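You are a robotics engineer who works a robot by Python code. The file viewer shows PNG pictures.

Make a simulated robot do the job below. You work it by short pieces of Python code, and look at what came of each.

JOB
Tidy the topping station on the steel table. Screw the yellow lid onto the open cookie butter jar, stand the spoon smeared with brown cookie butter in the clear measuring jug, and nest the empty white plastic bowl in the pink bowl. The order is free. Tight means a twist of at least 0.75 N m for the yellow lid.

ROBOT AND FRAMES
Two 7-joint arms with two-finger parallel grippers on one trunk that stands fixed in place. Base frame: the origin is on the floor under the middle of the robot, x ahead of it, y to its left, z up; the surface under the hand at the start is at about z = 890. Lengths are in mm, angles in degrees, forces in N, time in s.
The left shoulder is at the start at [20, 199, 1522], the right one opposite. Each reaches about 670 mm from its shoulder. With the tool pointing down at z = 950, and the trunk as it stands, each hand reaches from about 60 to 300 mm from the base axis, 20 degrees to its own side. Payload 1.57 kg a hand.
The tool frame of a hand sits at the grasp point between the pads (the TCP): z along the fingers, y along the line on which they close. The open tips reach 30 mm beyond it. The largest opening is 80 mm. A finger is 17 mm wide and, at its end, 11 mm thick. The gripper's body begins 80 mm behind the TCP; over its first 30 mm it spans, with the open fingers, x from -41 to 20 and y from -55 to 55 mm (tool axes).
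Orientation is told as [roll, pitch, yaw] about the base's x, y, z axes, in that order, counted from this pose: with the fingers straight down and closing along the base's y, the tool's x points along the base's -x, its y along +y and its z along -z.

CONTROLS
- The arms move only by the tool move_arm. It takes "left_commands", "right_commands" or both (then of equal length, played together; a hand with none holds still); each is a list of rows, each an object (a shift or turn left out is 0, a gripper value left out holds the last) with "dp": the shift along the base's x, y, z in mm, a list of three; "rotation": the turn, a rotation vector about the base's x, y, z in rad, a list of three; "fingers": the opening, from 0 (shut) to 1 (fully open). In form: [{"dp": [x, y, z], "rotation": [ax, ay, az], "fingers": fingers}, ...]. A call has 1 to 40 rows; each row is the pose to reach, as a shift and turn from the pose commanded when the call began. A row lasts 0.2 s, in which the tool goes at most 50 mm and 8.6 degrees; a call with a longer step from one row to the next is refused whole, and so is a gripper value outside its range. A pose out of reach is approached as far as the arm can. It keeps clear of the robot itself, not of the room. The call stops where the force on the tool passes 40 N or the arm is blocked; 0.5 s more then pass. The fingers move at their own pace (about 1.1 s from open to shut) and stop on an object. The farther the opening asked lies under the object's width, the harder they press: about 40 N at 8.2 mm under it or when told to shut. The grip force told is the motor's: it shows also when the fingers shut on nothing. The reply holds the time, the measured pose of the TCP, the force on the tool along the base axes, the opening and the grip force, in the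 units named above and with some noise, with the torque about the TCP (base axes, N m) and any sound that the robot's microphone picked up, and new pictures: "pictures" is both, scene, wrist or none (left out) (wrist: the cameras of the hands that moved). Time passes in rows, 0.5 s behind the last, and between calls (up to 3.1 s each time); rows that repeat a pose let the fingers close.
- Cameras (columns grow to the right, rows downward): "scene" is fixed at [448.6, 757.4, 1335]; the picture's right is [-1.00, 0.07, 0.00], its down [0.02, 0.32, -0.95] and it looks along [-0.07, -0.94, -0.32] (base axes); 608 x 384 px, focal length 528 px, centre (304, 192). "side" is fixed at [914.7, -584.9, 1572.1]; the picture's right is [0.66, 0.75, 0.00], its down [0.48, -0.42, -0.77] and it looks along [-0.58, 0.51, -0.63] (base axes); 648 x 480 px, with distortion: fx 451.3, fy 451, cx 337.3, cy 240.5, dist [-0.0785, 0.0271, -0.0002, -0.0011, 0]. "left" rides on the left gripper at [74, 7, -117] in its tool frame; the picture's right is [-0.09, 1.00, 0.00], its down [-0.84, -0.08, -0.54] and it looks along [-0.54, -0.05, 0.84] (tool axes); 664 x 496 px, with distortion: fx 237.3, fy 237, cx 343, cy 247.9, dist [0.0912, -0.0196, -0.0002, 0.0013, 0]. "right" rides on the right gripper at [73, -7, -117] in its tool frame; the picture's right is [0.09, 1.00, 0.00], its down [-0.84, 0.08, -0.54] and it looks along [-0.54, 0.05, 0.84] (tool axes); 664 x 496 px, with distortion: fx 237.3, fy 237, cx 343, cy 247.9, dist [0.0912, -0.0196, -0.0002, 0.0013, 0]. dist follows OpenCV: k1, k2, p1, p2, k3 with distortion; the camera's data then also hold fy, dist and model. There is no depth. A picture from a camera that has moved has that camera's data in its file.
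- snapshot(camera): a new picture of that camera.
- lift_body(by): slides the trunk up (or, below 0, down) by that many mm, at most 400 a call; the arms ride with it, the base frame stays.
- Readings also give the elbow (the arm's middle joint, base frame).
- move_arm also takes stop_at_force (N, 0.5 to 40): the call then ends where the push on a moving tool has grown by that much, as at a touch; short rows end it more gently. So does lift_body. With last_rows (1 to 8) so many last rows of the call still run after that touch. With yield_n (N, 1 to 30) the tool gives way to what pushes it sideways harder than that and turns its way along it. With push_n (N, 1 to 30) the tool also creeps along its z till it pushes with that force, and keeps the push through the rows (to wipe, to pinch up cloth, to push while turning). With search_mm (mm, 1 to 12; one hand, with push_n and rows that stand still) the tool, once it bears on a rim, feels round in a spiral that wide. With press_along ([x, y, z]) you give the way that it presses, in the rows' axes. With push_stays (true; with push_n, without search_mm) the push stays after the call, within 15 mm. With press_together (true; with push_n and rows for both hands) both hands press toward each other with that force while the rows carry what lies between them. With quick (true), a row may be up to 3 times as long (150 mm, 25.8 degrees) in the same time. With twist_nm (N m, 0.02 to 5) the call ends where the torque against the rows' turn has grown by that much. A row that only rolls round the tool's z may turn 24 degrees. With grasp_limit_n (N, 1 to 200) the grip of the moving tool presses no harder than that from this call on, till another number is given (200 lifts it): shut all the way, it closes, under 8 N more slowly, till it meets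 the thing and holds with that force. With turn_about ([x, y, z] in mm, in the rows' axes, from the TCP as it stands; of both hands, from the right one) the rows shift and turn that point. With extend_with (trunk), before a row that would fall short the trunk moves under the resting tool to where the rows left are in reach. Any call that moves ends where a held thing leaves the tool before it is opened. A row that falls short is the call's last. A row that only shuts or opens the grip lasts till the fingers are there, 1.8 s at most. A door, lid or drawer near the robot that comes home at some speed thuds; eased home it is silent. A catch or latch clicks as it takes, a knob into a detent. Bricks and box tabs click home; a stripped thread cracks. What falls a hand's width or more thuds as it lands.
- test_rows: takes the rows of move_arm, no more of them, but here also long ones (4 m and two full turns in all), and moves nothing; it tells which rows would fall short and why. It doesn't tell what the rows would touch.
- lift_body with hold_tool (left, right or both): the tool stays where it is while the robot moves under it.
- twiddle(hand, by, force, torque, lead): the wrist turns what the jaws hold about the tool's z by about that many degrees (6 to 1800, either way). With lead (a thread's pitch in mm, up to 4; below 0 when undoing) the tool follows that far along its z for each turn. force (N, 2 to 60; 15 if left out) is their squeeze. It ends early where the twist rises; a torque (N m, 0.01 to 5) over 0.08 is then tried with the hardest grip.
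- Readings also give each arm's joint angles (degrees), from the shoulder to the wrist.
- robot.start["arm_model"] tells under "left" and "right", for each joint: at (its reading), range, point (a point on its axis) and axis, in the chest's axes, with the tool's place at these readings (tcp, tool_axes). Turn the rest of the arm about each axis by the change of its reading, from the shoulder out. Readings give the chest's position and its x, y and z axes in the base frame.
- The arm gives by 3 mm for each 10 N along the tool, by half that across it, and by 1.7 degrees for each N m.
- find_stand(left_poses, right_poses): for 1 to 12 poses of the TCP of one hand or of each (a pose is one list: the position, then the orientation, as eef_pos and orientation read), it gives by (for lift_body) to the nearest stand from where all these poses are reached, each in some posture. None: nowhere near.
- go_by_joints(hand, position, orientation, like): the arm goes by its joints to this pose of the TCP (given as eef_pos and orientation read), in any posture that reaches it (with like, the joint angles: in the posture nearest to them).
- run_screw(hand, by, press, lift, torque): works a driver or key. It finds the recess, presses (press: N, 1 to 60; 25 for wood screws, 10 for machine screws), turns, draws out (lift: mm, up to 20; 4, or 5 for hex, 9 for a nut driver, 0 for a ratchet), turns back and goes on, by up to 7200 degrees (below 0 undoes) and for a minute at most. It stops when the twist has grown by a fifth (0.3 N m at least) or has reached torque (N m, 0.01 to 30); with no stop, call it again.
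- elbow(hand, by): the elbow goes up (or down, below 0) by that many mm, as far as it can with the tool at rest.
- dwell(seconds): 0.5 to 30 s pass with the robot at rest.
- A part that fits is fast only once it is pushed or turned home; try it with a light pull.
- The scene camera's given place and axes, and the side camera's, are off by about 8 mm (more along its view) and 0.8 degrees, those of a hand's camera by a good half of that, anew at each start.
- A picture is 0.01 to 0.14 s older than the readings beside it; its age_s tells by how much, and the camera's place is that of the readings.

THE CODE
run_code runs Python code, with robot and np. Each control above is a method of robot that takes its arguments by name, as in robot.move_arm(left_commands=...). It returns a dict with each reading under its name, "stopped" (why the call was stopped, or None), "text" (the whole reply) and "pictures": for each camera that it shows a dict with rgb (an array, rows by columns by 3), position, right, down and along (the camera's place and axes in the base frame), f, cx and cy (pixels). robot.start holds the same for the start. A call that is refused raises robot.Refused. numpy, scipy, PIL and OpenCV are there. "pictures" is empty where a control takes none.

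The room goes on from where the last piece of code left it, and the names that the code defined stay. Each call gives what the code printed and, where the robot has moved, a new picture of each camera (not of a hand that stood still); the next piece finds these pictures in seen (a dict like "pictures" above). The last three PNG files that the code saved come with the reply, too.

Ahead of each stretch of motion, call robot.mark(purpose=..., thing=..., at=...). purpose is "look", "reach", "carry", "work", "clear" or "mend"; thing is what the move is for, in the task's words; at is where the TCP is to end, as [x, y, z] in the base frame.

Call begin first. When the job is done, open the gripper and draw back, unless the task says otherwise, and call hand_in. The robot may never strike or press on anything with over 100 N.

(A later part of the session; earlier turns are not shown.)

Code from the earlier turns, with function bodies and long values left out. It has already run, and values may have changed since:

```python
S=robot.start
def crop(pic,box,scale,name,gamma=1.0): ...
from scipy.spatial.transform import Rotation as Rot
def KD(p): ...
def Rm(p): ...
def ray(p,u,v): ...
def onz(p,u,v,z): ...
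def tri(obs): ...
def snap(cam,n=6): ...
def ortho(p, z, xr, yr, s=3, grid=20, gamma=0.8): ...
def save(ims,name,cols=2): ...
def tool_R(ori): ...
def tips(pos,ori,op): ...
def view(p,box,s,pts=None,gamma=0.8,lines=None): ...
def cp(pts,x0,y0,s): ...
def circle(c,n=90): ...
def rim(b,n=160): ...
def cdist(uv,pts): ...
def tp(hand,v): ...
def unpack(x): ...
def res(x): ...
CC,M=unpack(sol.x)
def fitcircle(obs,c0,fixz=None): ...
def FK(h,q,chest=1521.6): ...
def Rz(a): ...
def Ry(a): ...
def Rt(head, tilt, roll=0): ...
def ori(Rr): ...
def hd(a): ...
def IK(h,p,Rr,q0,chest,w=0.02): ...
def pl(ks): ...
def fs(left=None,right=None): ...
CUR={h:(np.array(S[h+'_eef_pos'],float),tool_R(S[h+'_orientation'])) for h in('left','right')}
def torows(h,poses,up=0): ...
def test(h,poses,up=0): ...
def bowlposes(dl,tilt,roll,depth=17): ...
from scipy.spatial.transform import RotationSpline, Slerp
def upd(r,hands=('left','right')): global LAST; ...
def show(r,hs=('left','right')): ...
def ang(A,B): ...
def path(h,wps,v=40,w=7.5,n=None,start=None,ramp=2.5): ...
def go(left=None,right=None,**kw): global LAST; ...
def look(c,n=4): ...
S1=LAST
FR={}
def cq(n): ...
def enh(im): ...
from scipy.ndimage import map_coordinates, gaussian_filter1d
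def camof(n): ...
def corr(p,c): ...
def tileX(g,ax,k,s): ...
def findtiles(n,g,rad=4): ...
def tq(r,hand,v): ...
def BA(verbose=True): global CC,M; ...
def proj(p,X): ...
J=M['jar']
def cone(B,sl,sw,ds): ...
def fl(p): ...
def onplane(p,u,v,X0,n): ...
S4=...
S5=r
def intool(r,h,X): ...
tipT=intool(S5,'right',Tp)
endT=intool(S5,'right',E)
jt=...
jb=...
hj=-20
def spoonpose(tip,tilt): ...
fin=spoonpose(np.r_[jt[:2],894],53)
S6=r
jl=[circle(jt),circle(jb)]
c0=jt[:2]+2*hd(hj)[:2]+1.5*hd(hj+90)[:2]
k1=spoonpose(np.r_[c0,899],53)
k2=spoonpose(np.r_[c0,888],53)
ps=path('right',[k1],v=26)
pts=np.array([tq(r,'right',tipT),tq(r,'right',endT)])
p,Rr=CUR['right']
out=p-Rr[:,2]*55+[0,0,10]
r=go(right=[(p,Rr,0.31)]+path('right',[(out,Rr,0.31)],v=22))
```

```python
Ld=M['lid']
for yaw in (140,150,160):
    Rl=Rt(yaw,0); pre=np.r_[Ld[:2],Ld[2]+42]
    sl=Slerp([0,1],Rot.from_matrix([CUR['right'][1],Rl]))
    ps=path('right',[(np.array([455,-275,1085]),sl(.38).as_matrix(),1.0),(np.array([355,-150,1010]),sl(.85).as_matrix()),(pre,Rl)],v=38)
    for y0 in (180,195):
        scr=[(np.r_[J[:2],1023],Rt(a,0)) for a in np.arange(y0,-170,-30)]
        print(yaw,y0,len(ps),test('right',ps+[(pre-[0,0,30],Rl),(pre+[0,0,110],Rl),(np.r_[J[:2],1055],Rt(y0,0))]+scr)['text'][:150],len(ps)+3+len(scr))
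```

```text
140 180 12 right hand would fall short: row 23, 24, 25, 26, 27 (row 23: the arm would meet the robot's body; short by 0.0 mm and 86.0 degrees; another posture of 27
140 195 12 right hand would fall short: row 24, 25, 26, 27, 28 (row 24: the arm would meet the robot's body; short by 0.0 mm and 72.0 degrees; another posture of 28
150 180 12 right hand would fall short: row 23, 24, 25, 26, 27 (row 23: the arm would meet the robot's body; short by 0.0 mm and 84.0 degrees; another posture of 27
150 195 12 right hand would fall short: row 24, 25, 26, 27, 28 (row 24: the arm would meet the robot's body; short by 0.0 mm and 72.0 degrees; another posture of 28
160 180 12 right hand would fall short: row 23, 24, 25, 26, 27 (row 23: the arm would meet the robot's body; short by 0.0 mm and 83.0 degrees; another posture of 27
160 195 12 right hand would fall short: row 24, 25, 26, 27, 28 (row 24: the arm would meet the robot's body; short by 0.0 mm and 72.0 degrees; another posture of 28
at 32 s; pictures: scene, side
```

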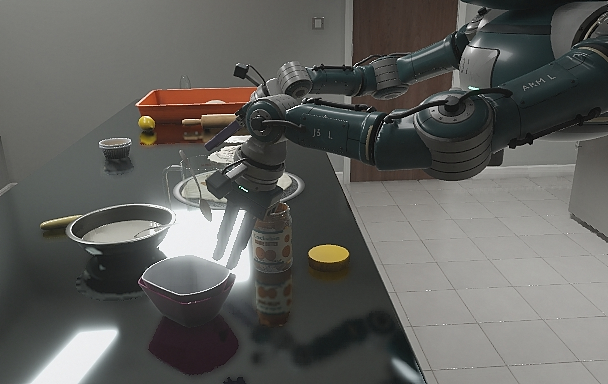

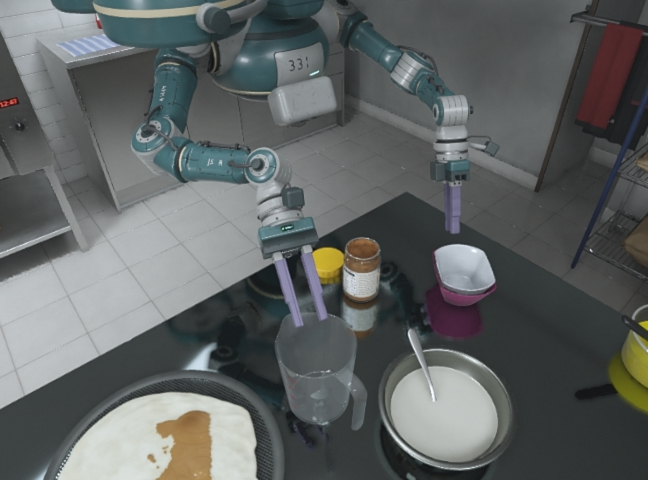

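```python
def torows(h,poses,up=0):
    p0,R0=CUR[h]; rows=[]; prev=np.zeros(3)
    for k in poses:
        v=Rot.from_matrix(k[1]@R0.T).as_rotvec(); n=np.linalg.norm(v)
        if n>1e-6: v=min([v/n*(n+2*np.pi*m) for m in(-1,0,1)],key=lambda a:np.linalg.norm(a-prev))
        prev=v
        d={'dp':fl(np.array(k[0])+[0,0,up]-p0),'rotation':fl(v)}
        if len(k)>2 and k[2] is not None: d['fingers']=float(np.clip(k[2],0,1))
        rows.append(d)
    return rows
yaw=145
Rl=Rt(yaw,0); pre=np.r_[Ld[:2],Ld[2]+40]
sl=Slerp([0,1],Rot.from_matrix([CUR['right'][1],Rl]))
ps=path('right',[(np.array([455,-275,1088]),sl(.38).as_matrix(),1.0),(np.array([350,-150,1015]),sl(.85).as_matrix()),(pre,Rl)],v=38)
for p,Rr,_ in ps:
    T=tips(p,ori(Rr),80); cam=p+Rr@[80,-7,-120]
    print(p.round(0),'tips: jar',np.linalg.norm(T[:,:2]-J[:2],axis=1).min().round(),'jug',np.linalg.norm(T[:,:2]-jt[:2],axis=1).min().round(),'z',T[:,2].min().round(),'cam',cam.round())
t=test('right',ps)['text'];print(t)
if t.startswith('every'):
    robot.mark(purpose='reach',thing='yellow lid',at=fl(np.r_[Ld[:2],921]))
    r=go(right=ps); S7=r
    for c in('scene','side','right'): FR[c+'7']=snap(c,8)
    T=tips(r['right_eef_pos'],r['right_orientation'],r['right_opening'])
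    save([view(cq('right7'),(255,135,440,275),8,T,lines=[circle(Ld)],gamma=1)],'a.png',1)
    save([view(cq('side7'),(295,215,365,290),10,T,lines=[circle(Ld)]),view(cq('scene7'),(290,215,370,290),10,T,lines=[circle(Ld)])],'b.png')
```

```text
[ 539. -317. 1088.] tips: jar 211.0 jug 41.0 z 1063.0 cam [ 501. -295. 1226.]
[ 516. -308. 1088.] tips: jar 189.0 jug 54.0 z 1061.0 cam [ 488. -291. 1229.]
[ 482. -292. 1088.] tips: jar 158.0 jug 85.0 z 1059.0 cam [ 470. -282. 1232.]
[ 453. -273. 1088.] tips: jar 128.0 jug 120.0 z 1057.0 cam [ 457. -272. 1232.]
[ 425. -250. 1082.] tips: jar 98.0 jug 156.0 z 1050.0 cam [ 441. -255. 1226.]
[ 400. -224. 1070.] tips: jar 74.0 jug 190.0 z 1038.0 cam [ 426. -236. 1212.]
[ 379. -198. 1054.] tips: jar 60.0 jug 222.0 z 1022.0 cam [ 415. -216. 1193.]
[ 361. -172. 1035.] tips: jar 52.0 jug 253.0 z 1003.0 cam [ 407. -196. 1170.]
[ 349. -146. 1011.] tips: jar 58.0 jug 280.0 z 980.0 cam [ 405. -177. 1141.]
[ 342. -126.  981.] tips: jar 68.0 jug 299.0 z 950.0 cam [ 406. -162. 1105.]
[ 340. -115.  958.] tips: jar 75.0 jug 309.0 z 928.0 cam [ 408. -154. 1080.]
[ 339. -111.  949.] tips: jar 78.0 jug 313.0 z 919.0 cam [ 409. -151. 1069.]
every row is in reach
right err [-0.62 -0.6   0.11] 0.3
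t 35.1 stopped None chest [-0.5, -0.6, 1297.3]
right [338.8, -111.1, 949.0] [-0.2, 0.1, 145.2] F [0.1, -0.3, -0.1] T [0.0, 0.0, 0.0] op 80.2 0.0 q [48.1, 25.7, -64.0, 92.0, 53.0, -94.8, -89.4] el [199.2, -281.4, 1153.6]
right joints allow a turn about the tool's z of [290.0, -90.0]
at 35 s; pictures: scene, right, side, a.png, b.png
```

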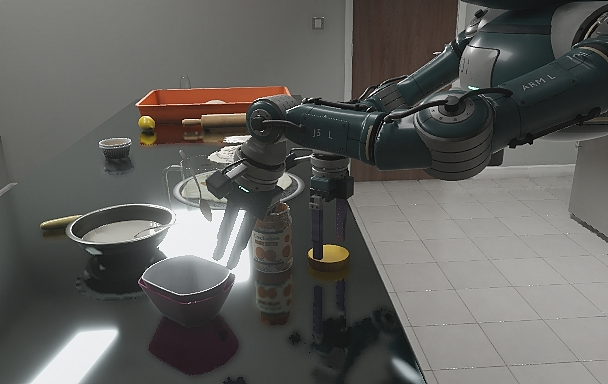

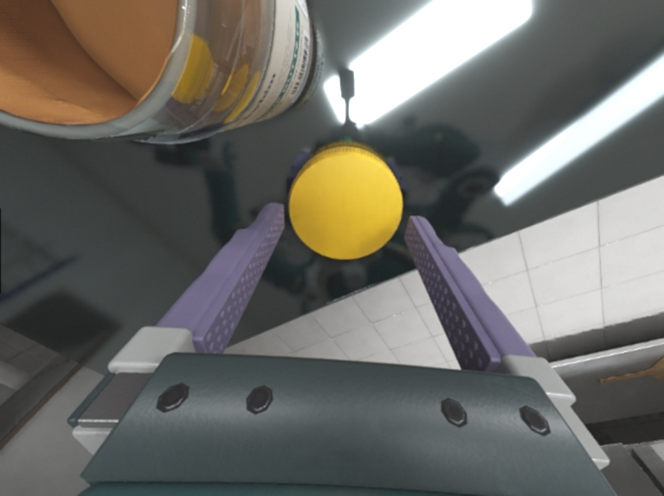

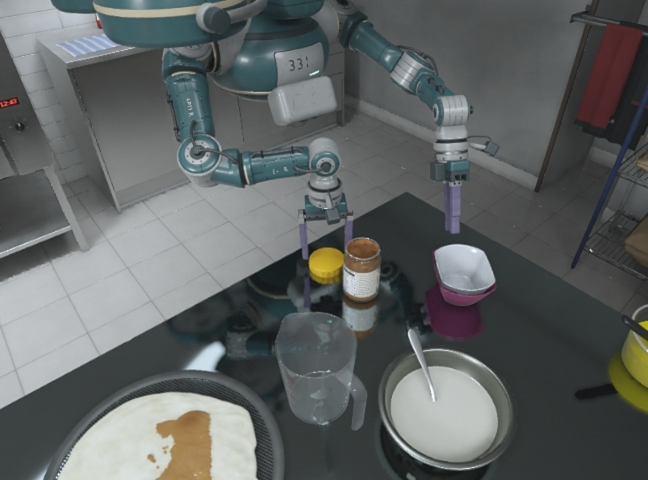

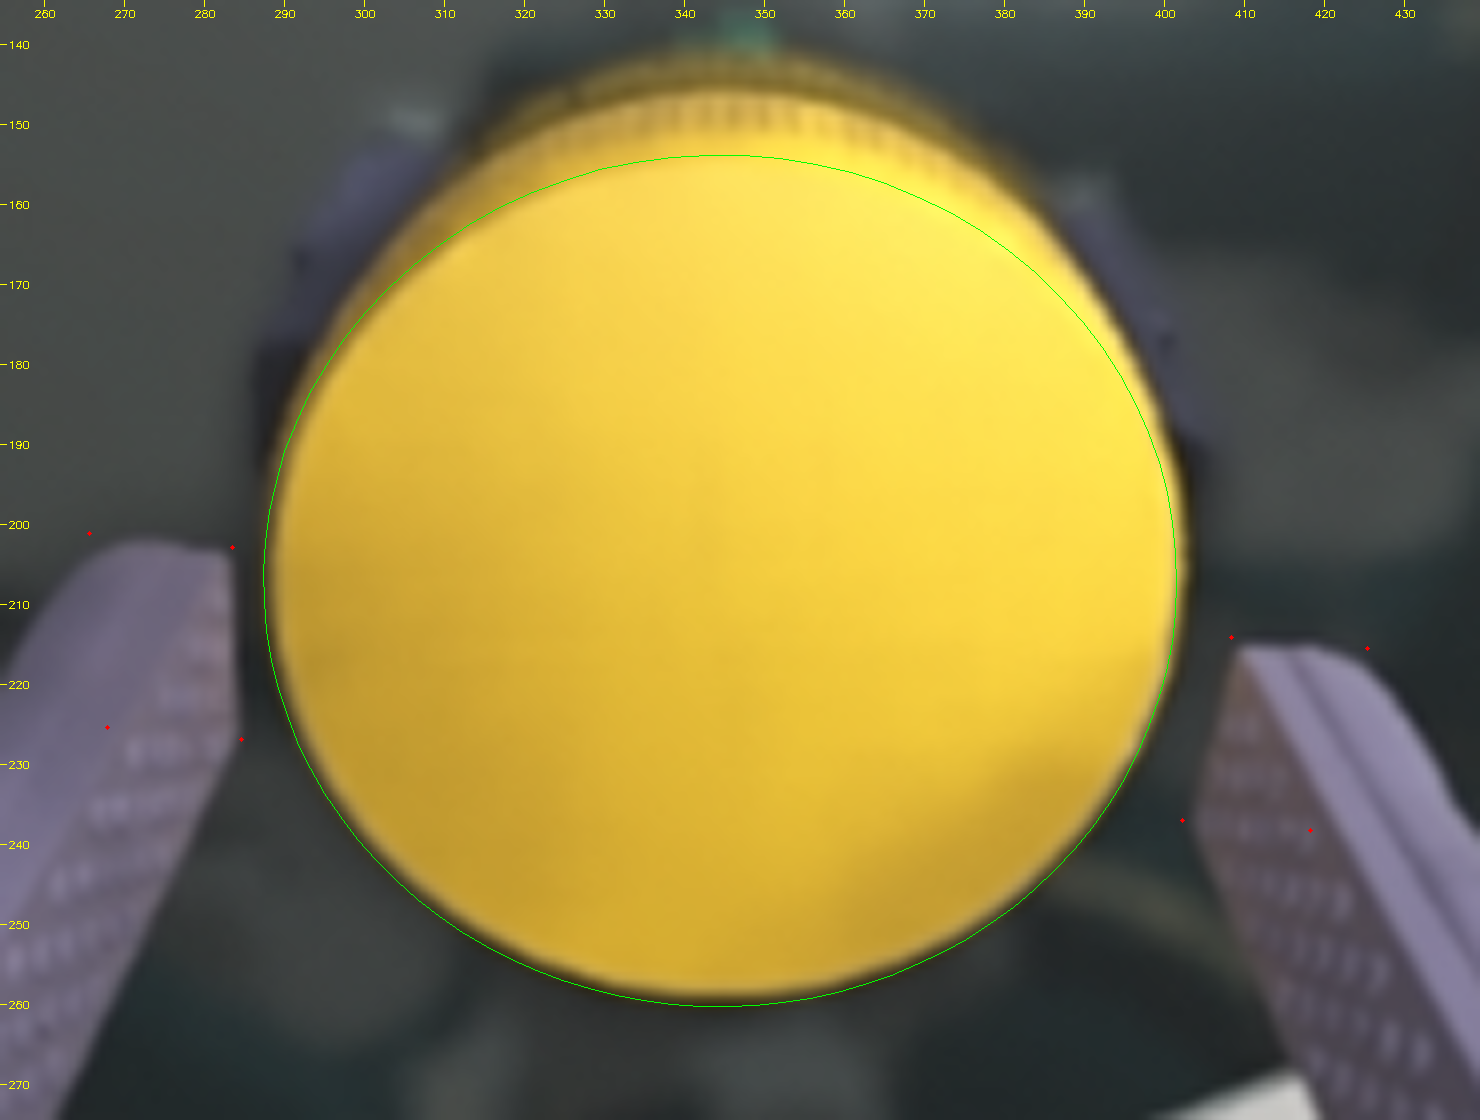

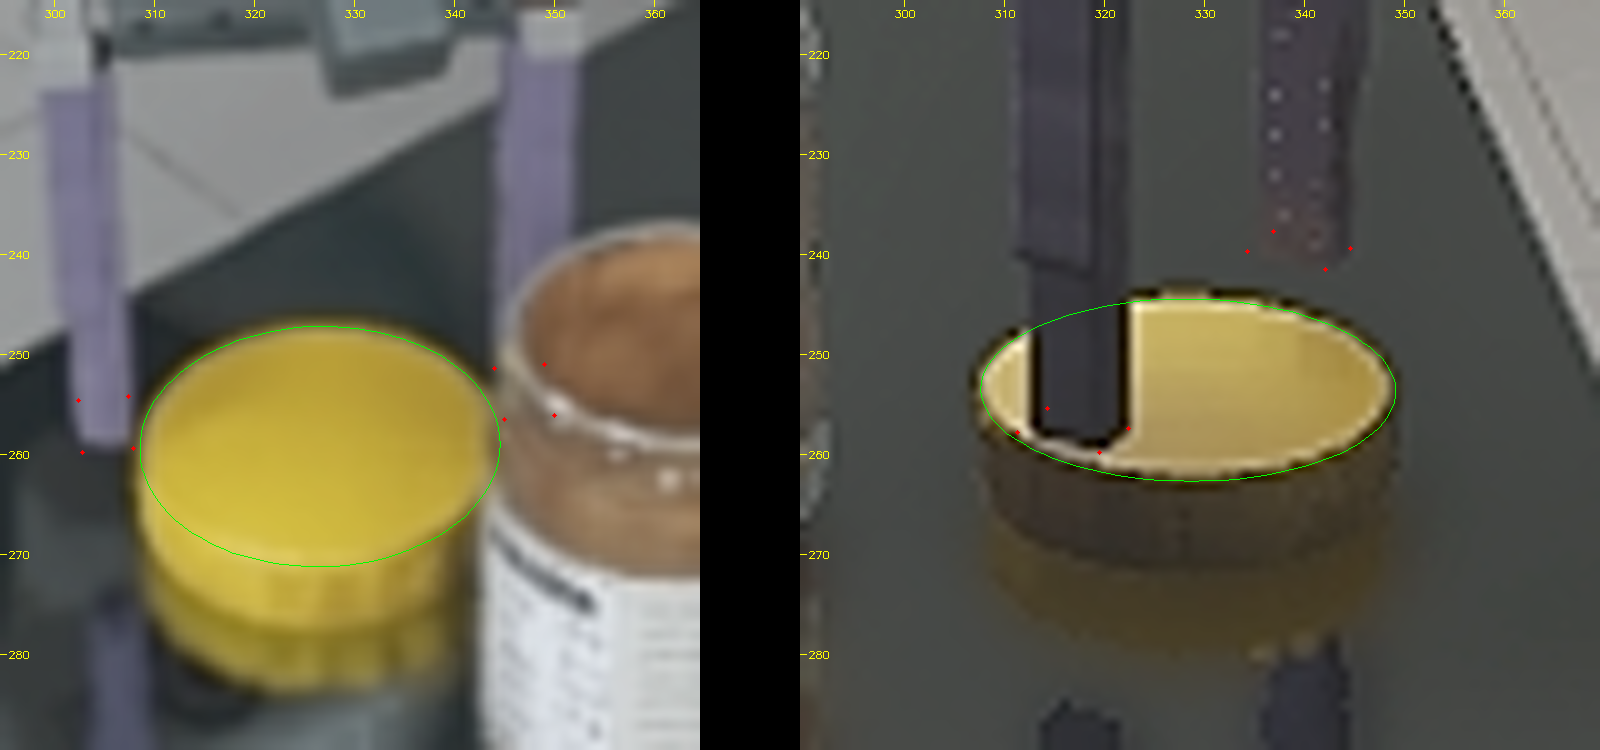

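```python
def edges(p,curve,chan,rad=3,sign=1):
    G=chan(p['rgb'].astype(float)); uv=proj(p,curve); c=uv.mean(0); out=[]
    tg=np.gradient(uv,axis=0)
    for u,t in zip(uv,tg):
        t=t/np.linalg.norm(t); n=np.array([-t[1],t[0]])
        ss=np.arange(-rad-2,rad+2.01,.05); P=u+ss[:,None,None]*n+np.linspace(-1,1,3)[None,:,None]*t
        pr=map_coordinates(G,[P[...,1],P[...,0]],order=1).mean(1); d=np.abs(gaussian_filter1d(pr,12,order=1)); i=40+d[40:-40].argmax()
        out.append(np.r_[u+ss[i]*n,d[i]*20])
    return np.array(out)
def toolcam(p,r,h):
    Rr=tool_R(r[h+'_orientation']); q=dict(p); q['position']=Rr.T@(p['position']-r[h+'_eef_pos'])
    for k in('right','down','along'): q[k]=Rr.T@p[k]
    return q
tcs=[toolcam(FR[n],r_,'right') for n,r_ in(('right0',S),('right1',S1),('right4',S4),('right5',S5),('right6',S6),('right7',S7))]
for q in tcs: print(q['position'],q['along']*100)
TC={'right':{k:np.mean([q[k] for q in tcs],0) for k in('position','right','down','along')}}
def tview(p,h): return corr({**p,**TC[h]},CC[h])
def lidfit(p,ztop,c0=(0,0)):
    q=tview(p,'right'); a=np.radians(np.arange(72,290,4)); cv=np.c_[c0[0]+39*np.cos(a),c0[1]+39*np.sin(a),0*a+ztop]
    e=edges(q,cv,lambda im:im[...,0]); c,s=fitcircle([(q,e[:,:2])],[0,0,0,39],ztop)
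    return c[[0,1,3]],s
for z in(906,907.5,909): print(z,lidfit(FR['right7'],949-z))
q=tview(FR['right7'],'right')
a=np.radians(np.arange(-40,41,4)); e=edges(q,np.c_[39*np.cos(a),39*np.sin(a),0*a+61],lambda im:im[...,0],rad=2); X=np.array([onz(q,u,v,61) for u,v,_ in e]); print('bottom r',np.hypot(X[:,0],X[:,1]))
for sy in(-1,1):
    e=edges(q,np.c_[np.linspace(-5,5,6),np.full(6,sy*40.3),np.full(6,30)],lambda im:im[...,0],rad=2); print(sy,np.array([onz(q,u,v,30) for u,v,_ in e])[:,1])
```

```text
[  72.59   -7.73 -116.  ] [-54.03   5.01  84.  ]
[  73.59   -7.43 -115.7 ] [-53.86   4.85  84.11]
[  74.01   -6.13 -116.97] [-54.11   4.99  83.96]
[  73.06   -8.64 -115.18] [-53.95   4.98  84.06]
[  72.11   -6.57 -117.86] [-53.92   5.2   84.06]
[  72.24   -7.85 -116.35] [-53.96   5.07  84.05]
906 (array([ 0.36,  0.15, 39.7 ]), np.float64(0.19161968251841657))
907.5 (array([ 1.02,  0.07, 39.31]), np.float64(0.18553533567696523))
909 (array([ 1.68,  0.01, 38.93]), np.float64(0.18229969807889831))
bottom r [40.28 40.27 40.26 40.25 40.25 40.24 40.24 40.24 40.23 40.23 40.23 40.23 40.24 40.24 40.24 40.25 40.26 40.26 40.27 40.29 40.3 ]
-1 [-39.91 -39.94 -40.01 -39.98 -39.92 -39.89]
1 [41.2  41.23 41.12 41.28 41.24 41.1 ]
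at 35 s; pictures: none, as the robot has not moved
```

```python
p0=CUR['right'][0]+Rl@[1.2,-0.55,0]
gl=np.r_[p0[:2],921.0]
ps=path('right',[(p0-[0,0,5],Rl),(gl,Rl)],v=5,ramp=1.2)
r=go(right=ps,stop_at_force=3); S8=r
FR['right8']=snap('right',8)
print(lidfit(FR['right8'],r['right_eef_pos'][2]-907.5))
save([view(cq('right8'),(255,145,440,310),7,lines=[circle(Ld)],gamma=1)],'a.png',1)
```

```text
right err [-1.42  0.64 -0.7 ] 0.35
t 36.8 stopped None chest [-0.5, -0.6, 1297.3]
right [339.3, -110.1, 920.3] [-0.2, 0.2, 145.2] F [0.2, -0.1, 0.3] T [0.02, 0.01, -0.04] op 80.2 0.0 q [46.1, 24.5, -65.5, 86.8, 50.6, -89.9, -91.7] el [189.7, -274.8, 1146.4]
right joints allow a turn about the tool's z of [280.0, -90.0]
(array([-0.01,  0.36, 38.34]), np.float64(0.2654986790457549))
at 37 s; pictures: scene, right, side, a.png
```

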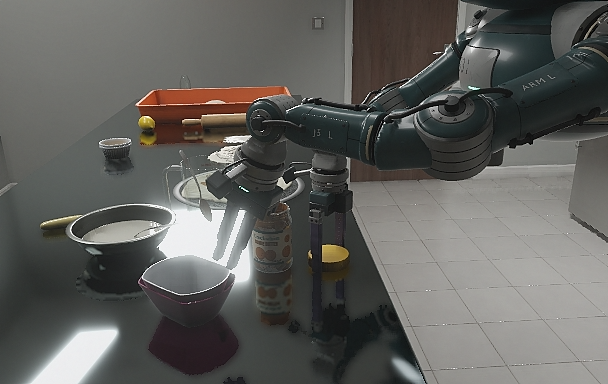

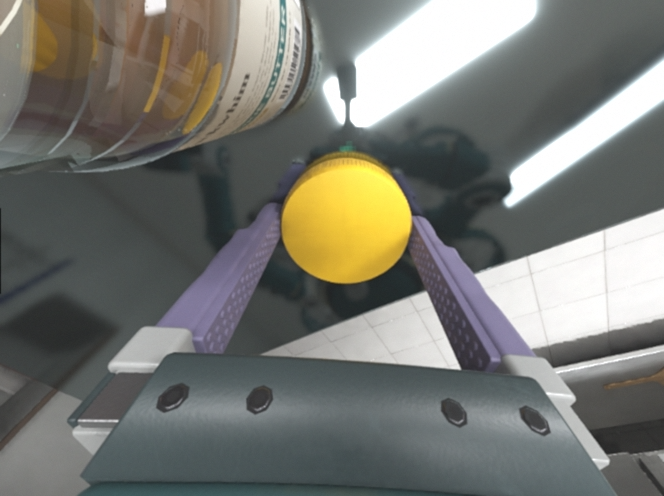

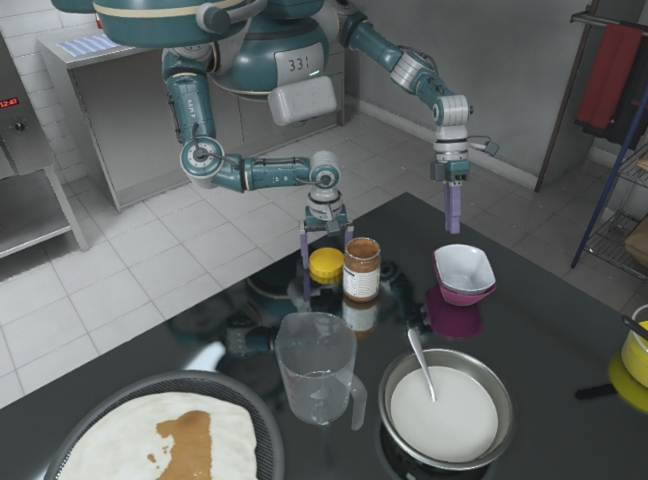

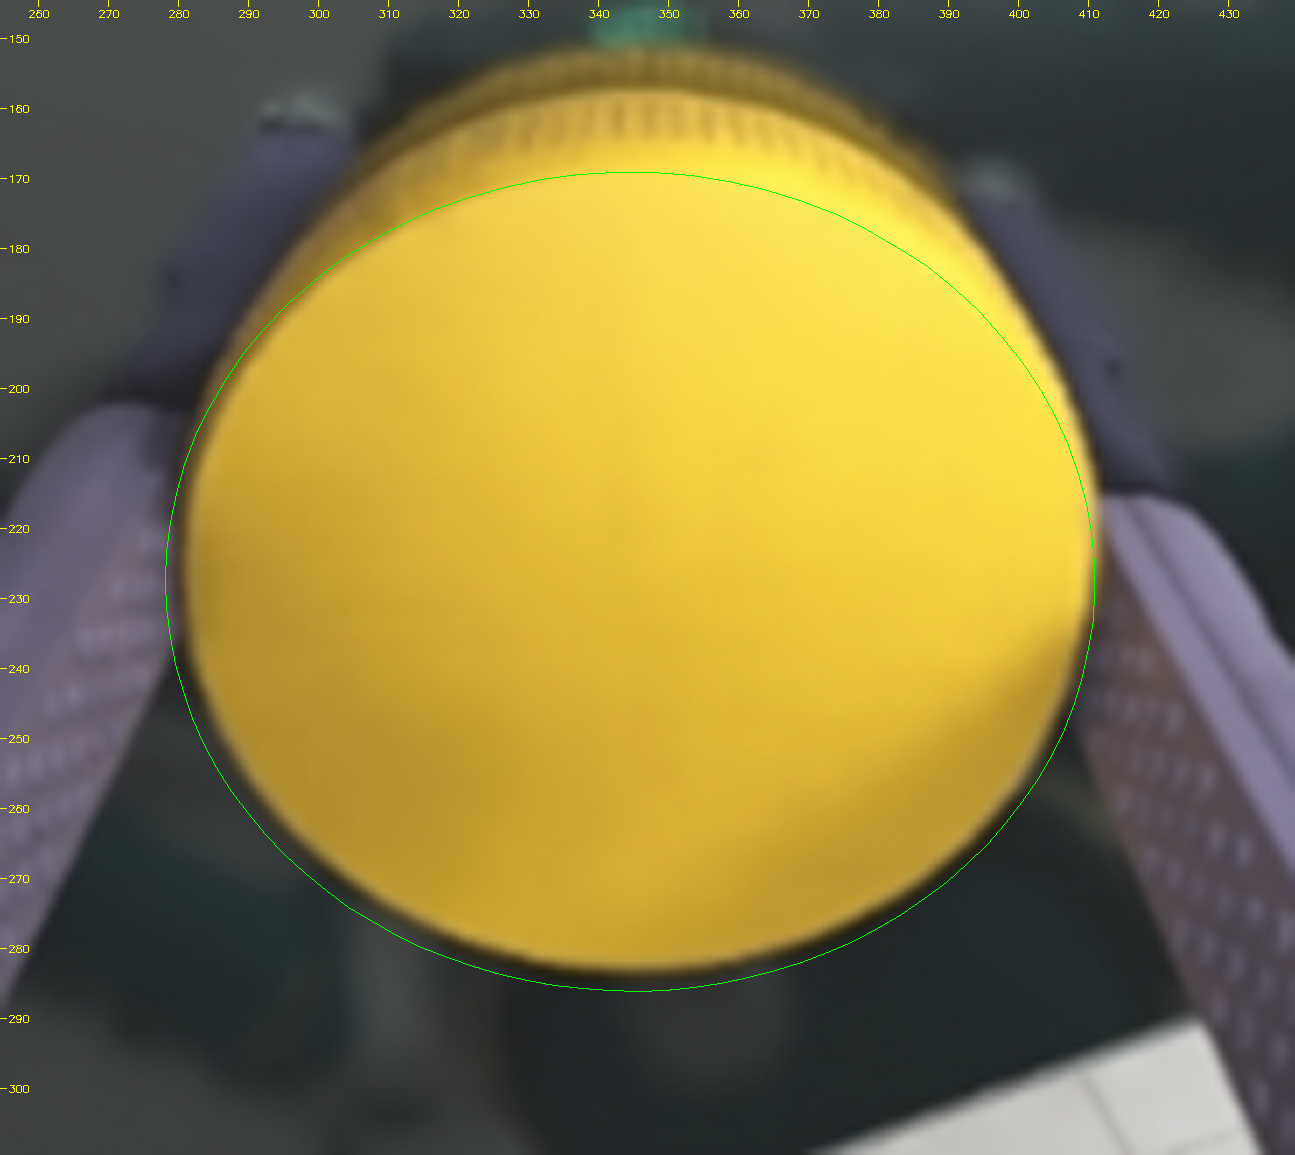

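```python
r=go(right=[(gl,Rl,0.0)]); S9=r
way=np.r_[J[0]-52,J[1]-0.5,1062.]
ps=path('right',[(gl+[0,0,50],Rl),(gl+[10,0,118],Rt(163,0)),(way,Rt(180,0))],v=30)
scr=[(np.r_[J[:2],1023],Rt(a,0)) for a in np.arange(195,-170,-20)]
print(len(ps),test('right',ps+[(np.r_[J[:2],1055],Rt(195,0))]+scr)['text'])
for p,Rr,_ in ps: print(p.round(0),round(np.linalg.norm(p[:2]-J[:2])-39-37),round(p[2]-33-1007))
if 72<r['right_opening']<79.5 and test('right',ps)['text'].startswith('every'):
    robot.mark(purpose='carry',thing='yellow lid',at=fl(np.r_[J[:2],1025]))
    r=go(right=ps); S10=r
    for c in('scene','side','right'): FR[c+'10']=snap(c,8)
    print(lidfit(FR['right10'],14.5))
    save([view(cq('right10'),(255,10,440,300),4,lines=[circle(J)],gamma=1),view(cq('side10'),(290,160,400,310),7,lines=[circle(J)])],'a.png')
```

```text
right err [-1.52  0.64 -0.7 ] 0.32
t 37.9 stopped None chest [-0.5, -0.6, 1297.3]
right [339.2, -110.1, 920.3] [0.0, -0.1, 145.3] F [-0.7, -0.4, 0.7] T [0.03, 0.03, -0.01] op 77.8 39.9 q [46.2, 24.4, -65.4, 86.4, 51.0, -90.0, -92.0] el [189.7, -274.8, 1146.4]
left_mean force [0.18, -0.09, -0.38]
right_mean force [0.36, 0.03, 0.26]
right joints allow a turn about the tool's z of [280.0, -90.0]
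9 every row is in reach
[ 341. -111.  929.] 28 -111
[ 341. -111.  948.] 28 -92
[ 341. -111.  976.] 28 -64
[ 343. -111. 1003.] 26 -37
[ 348. -111. 1030.] 21 -10
[ 355. -111. 1046.] 14 6
[ 372. -110. 1057.] -3 17
[ 386. -109. 1061.] -17 21
[ 393. -109. 1062.] -24 22
right err [-1.85 -0.    0.2 ] 0.25
t 40.3 stopped None chest [-0.5, -0.6, 1297.5]
right [391.1, -109.0, 1062.2] [-0.1, 0.1, -179.8] F [-1.3, 0.9, 0.8] T [-0.03, -0.02, -0.01] op 77.8 39.6 q [72.0, 22.9, -67.6, 81.6, 71.0, -101.8, -126.7] el [242.5, -271.8, 1234.5]
right joints allow a turn about the tool's z of [300.0, -40.0]
(array([-0.65, -0.25, 37.6 ]), np.float64(2.0482913950080555))
at 40 s; pictures: scene, right, side, a.png
```

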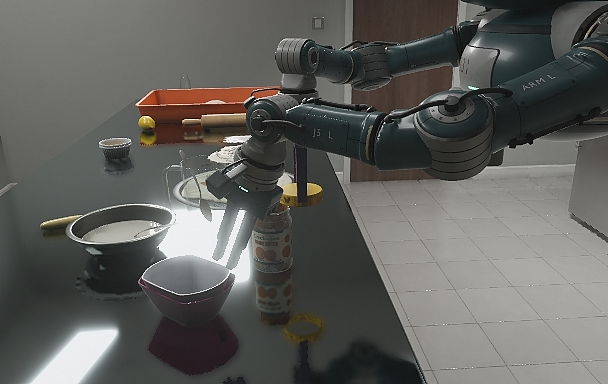

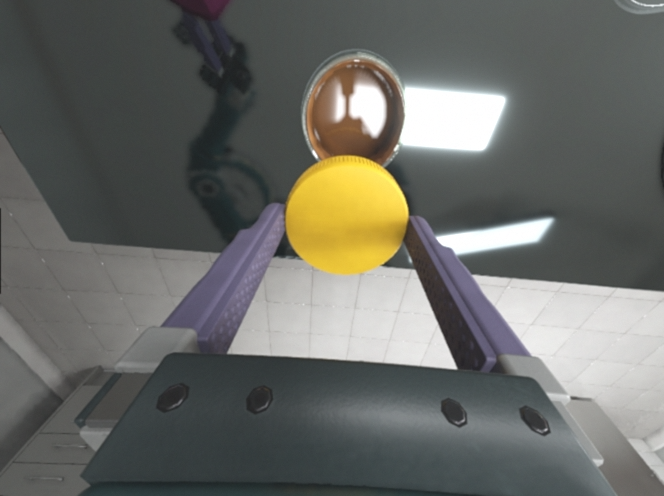

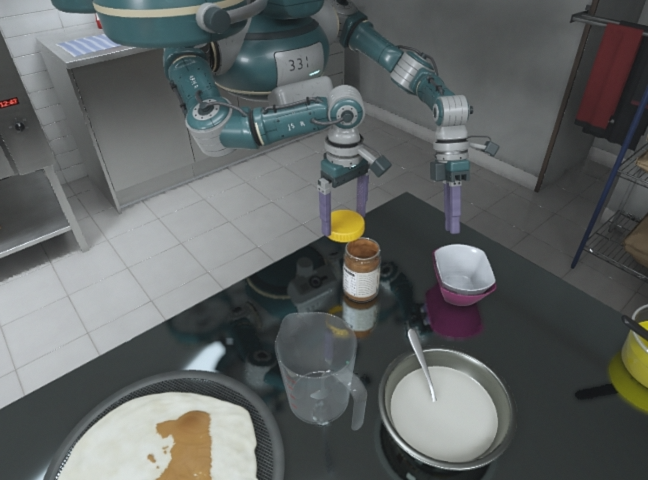

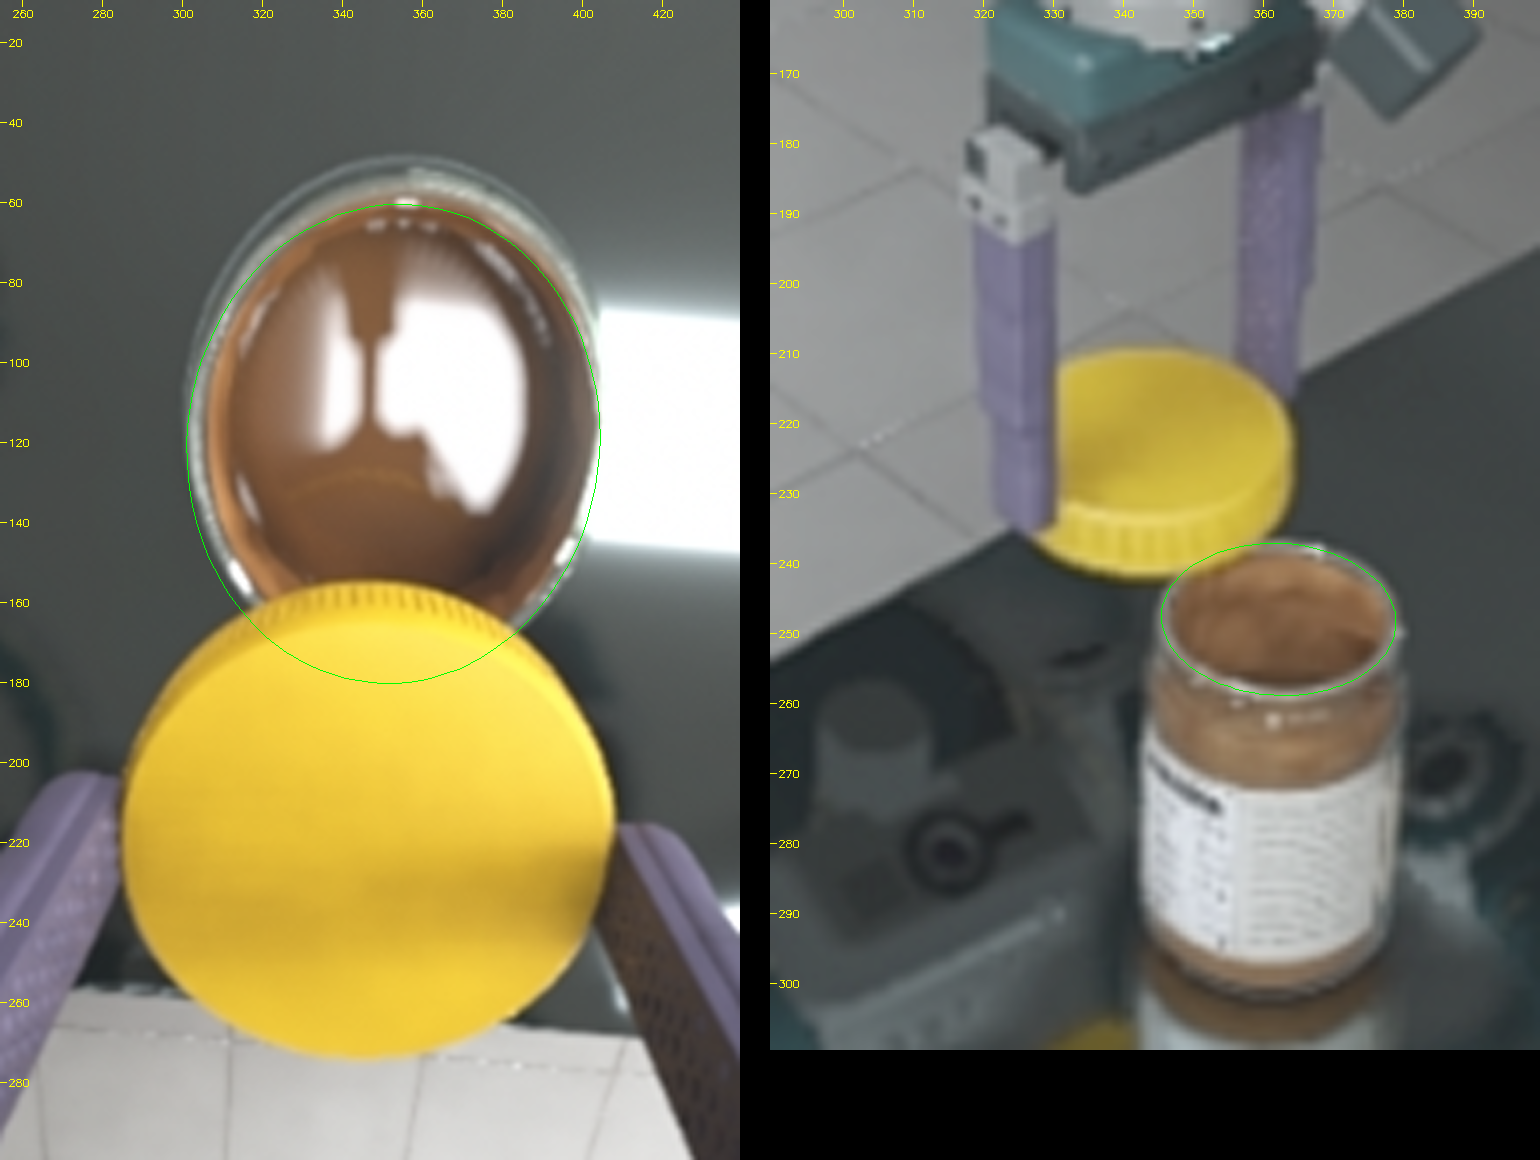

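```python
for z in(14.5,18,21,23,25): print(z,lidfit(FR['right10'],z))
for z in(12,14.5,16): print('before',z,lidfit(FR['right8'],z))
def lidlines(r,zt,h=19,c=(0,0)): return [np.array([tq(r,'right',v) for v in circle([c[0],c[1],z,39])]) for z in(zt,zt+h)]
T=tips(S10['right_eef_pos'],S10['right_orientation'],78)
ll=lidlines(S10,23)
save([view(cq('side10'),(310,195,380,255),12,T,lines=ll),view(cq('scene10'),(270,165,340,225),12,T,lines=ll),view(cq('right10'),(265,140,430,290),5,T,lines=ll,gamma=1),view(cq('right8'),(265,140,430,290),5,gamma=1)],'a.png')
save([view(cq('scene10'),(270,165,340,225),12),view(cq('scene10'),(270,300,340,360),12,gamma=.6)],'b.png')
```

```text
14.5 (array([-0.65, -0.25, 37.6 ]), np.float64(2.0482913950080555))
18 (array([ 0.95,  0.07, 37.29]), np.float64(0.3804897861617448))
21 (array([ 0.31,  0.55, 37.96]), np.float64(0.4746513582004119))
23 (array([-0.71,  0.68, 38.53]), np.float64(0.41597125607902224))
25 (array([-1.72,  0.8 , 39.12]), np.float64(0.42128955771018595))
before 12 (array([ 0.42,  0.31, 38.09]), np.float64(0.25998687249735875))
before 14.5 (array([-0.94,  0.46, 38.87]), np.float64(0.2809331021007925))
before 16 (array([-1.74,  0.55, 39.35]), np.float64(0.29580666219384216))
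at 40 s; pictures: a.png, b.png
```

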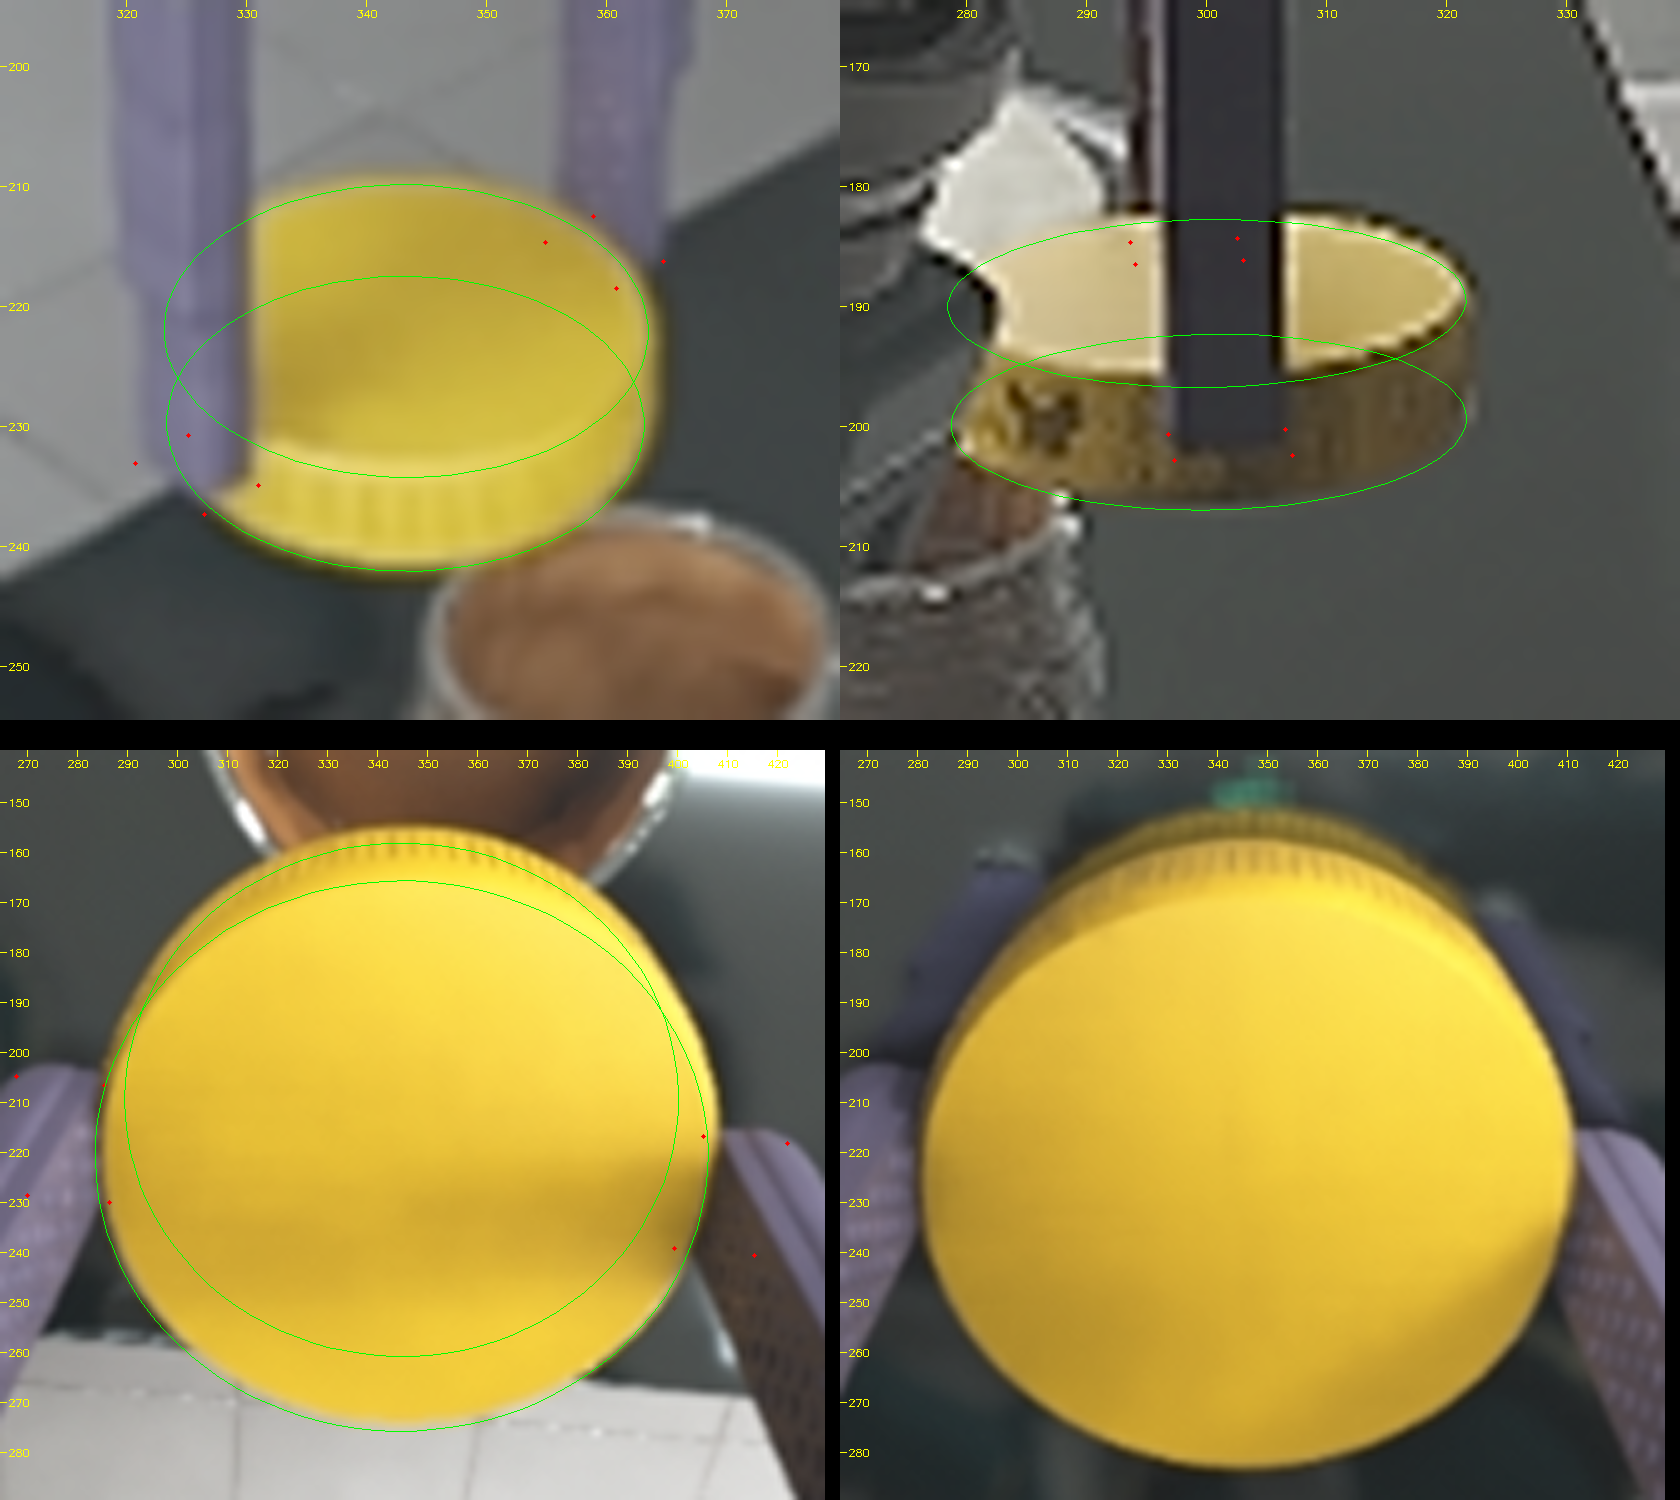

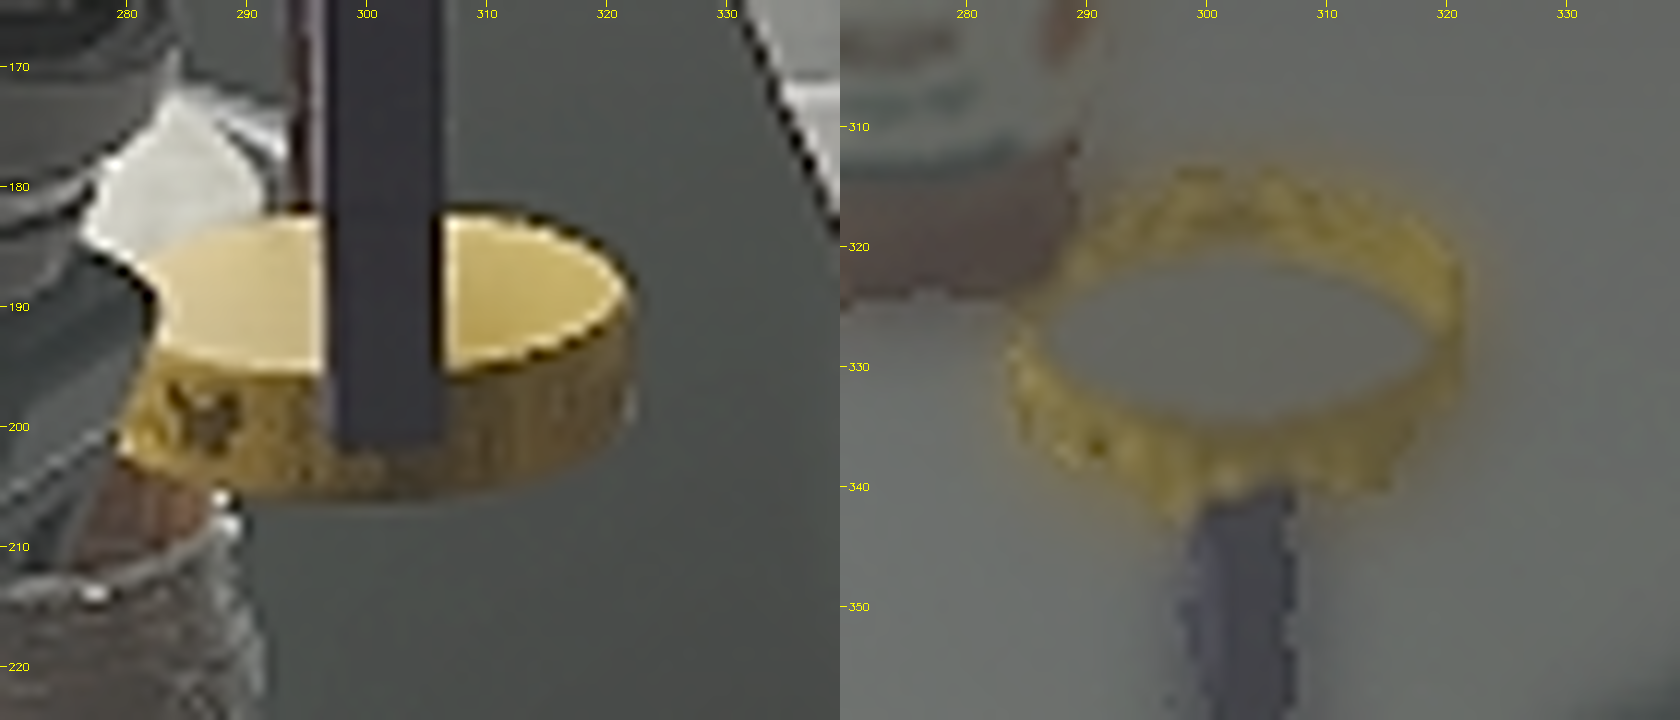

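```python
def tcp_from(p,h):
    Mt=np.array([TC[h][k] for k in('right','down','along')]); U,_,Vt=np.linalg.svd(Rm(p).T@Mt); Rr=U@Vt
    return p['position']-Rr@TC[h]['position'],ori(Rr)
for n in('right7','right8','right10'): print(n,tcp_from(FR[n],'right'))
print([tcp_from(robot.snapshot(camera='right')['pictures']['right'],'right')[0] for i in range(4)]); print('cmd',pre,gl,way)
q=tview(FR['right10'],'right')
zj=1062-1007.2
def tortho(q,z,xr,yr,s=10):
    return ortho(q,z,xr,yr,s=s,grid=10,gamma=1)
im=tortho(q,zj,(10,100),(-45,45))
save([im,view(cq('right7'),(0,0,340,160),3,lines=[circle(J),circle([J[0],J[1],J[2],29]),circle([J[0],J[1],895,37])])],'a.png')
```

```text
right7 (array([ 338.47, -110.39,  949.  ]), array([ -0.18,   0.11, 145.22]))
right8 (array([ 340.13, -111.17,  920.82]), array([ -0.19,   0.17, 145.14]))
right10 (array([ 392.87, -108.85, 1062.99]), array([  -0.13,    0.2 , -179.99]))
[array([ 392.87, -108.85, 1062.99]), array([ 392.87, -108.85, 1062.99]), array([ 392.87, -108.85, 1062.99]), array([ 392.87, -108.85, 1062.99])]
cmd [ 339.42 -110.5   948.89] [ 340.72 -110.74  921.  ] [ 392.95 -109.   1062.  ]
at 40 s; pictures: none, as the robot has not moved
```

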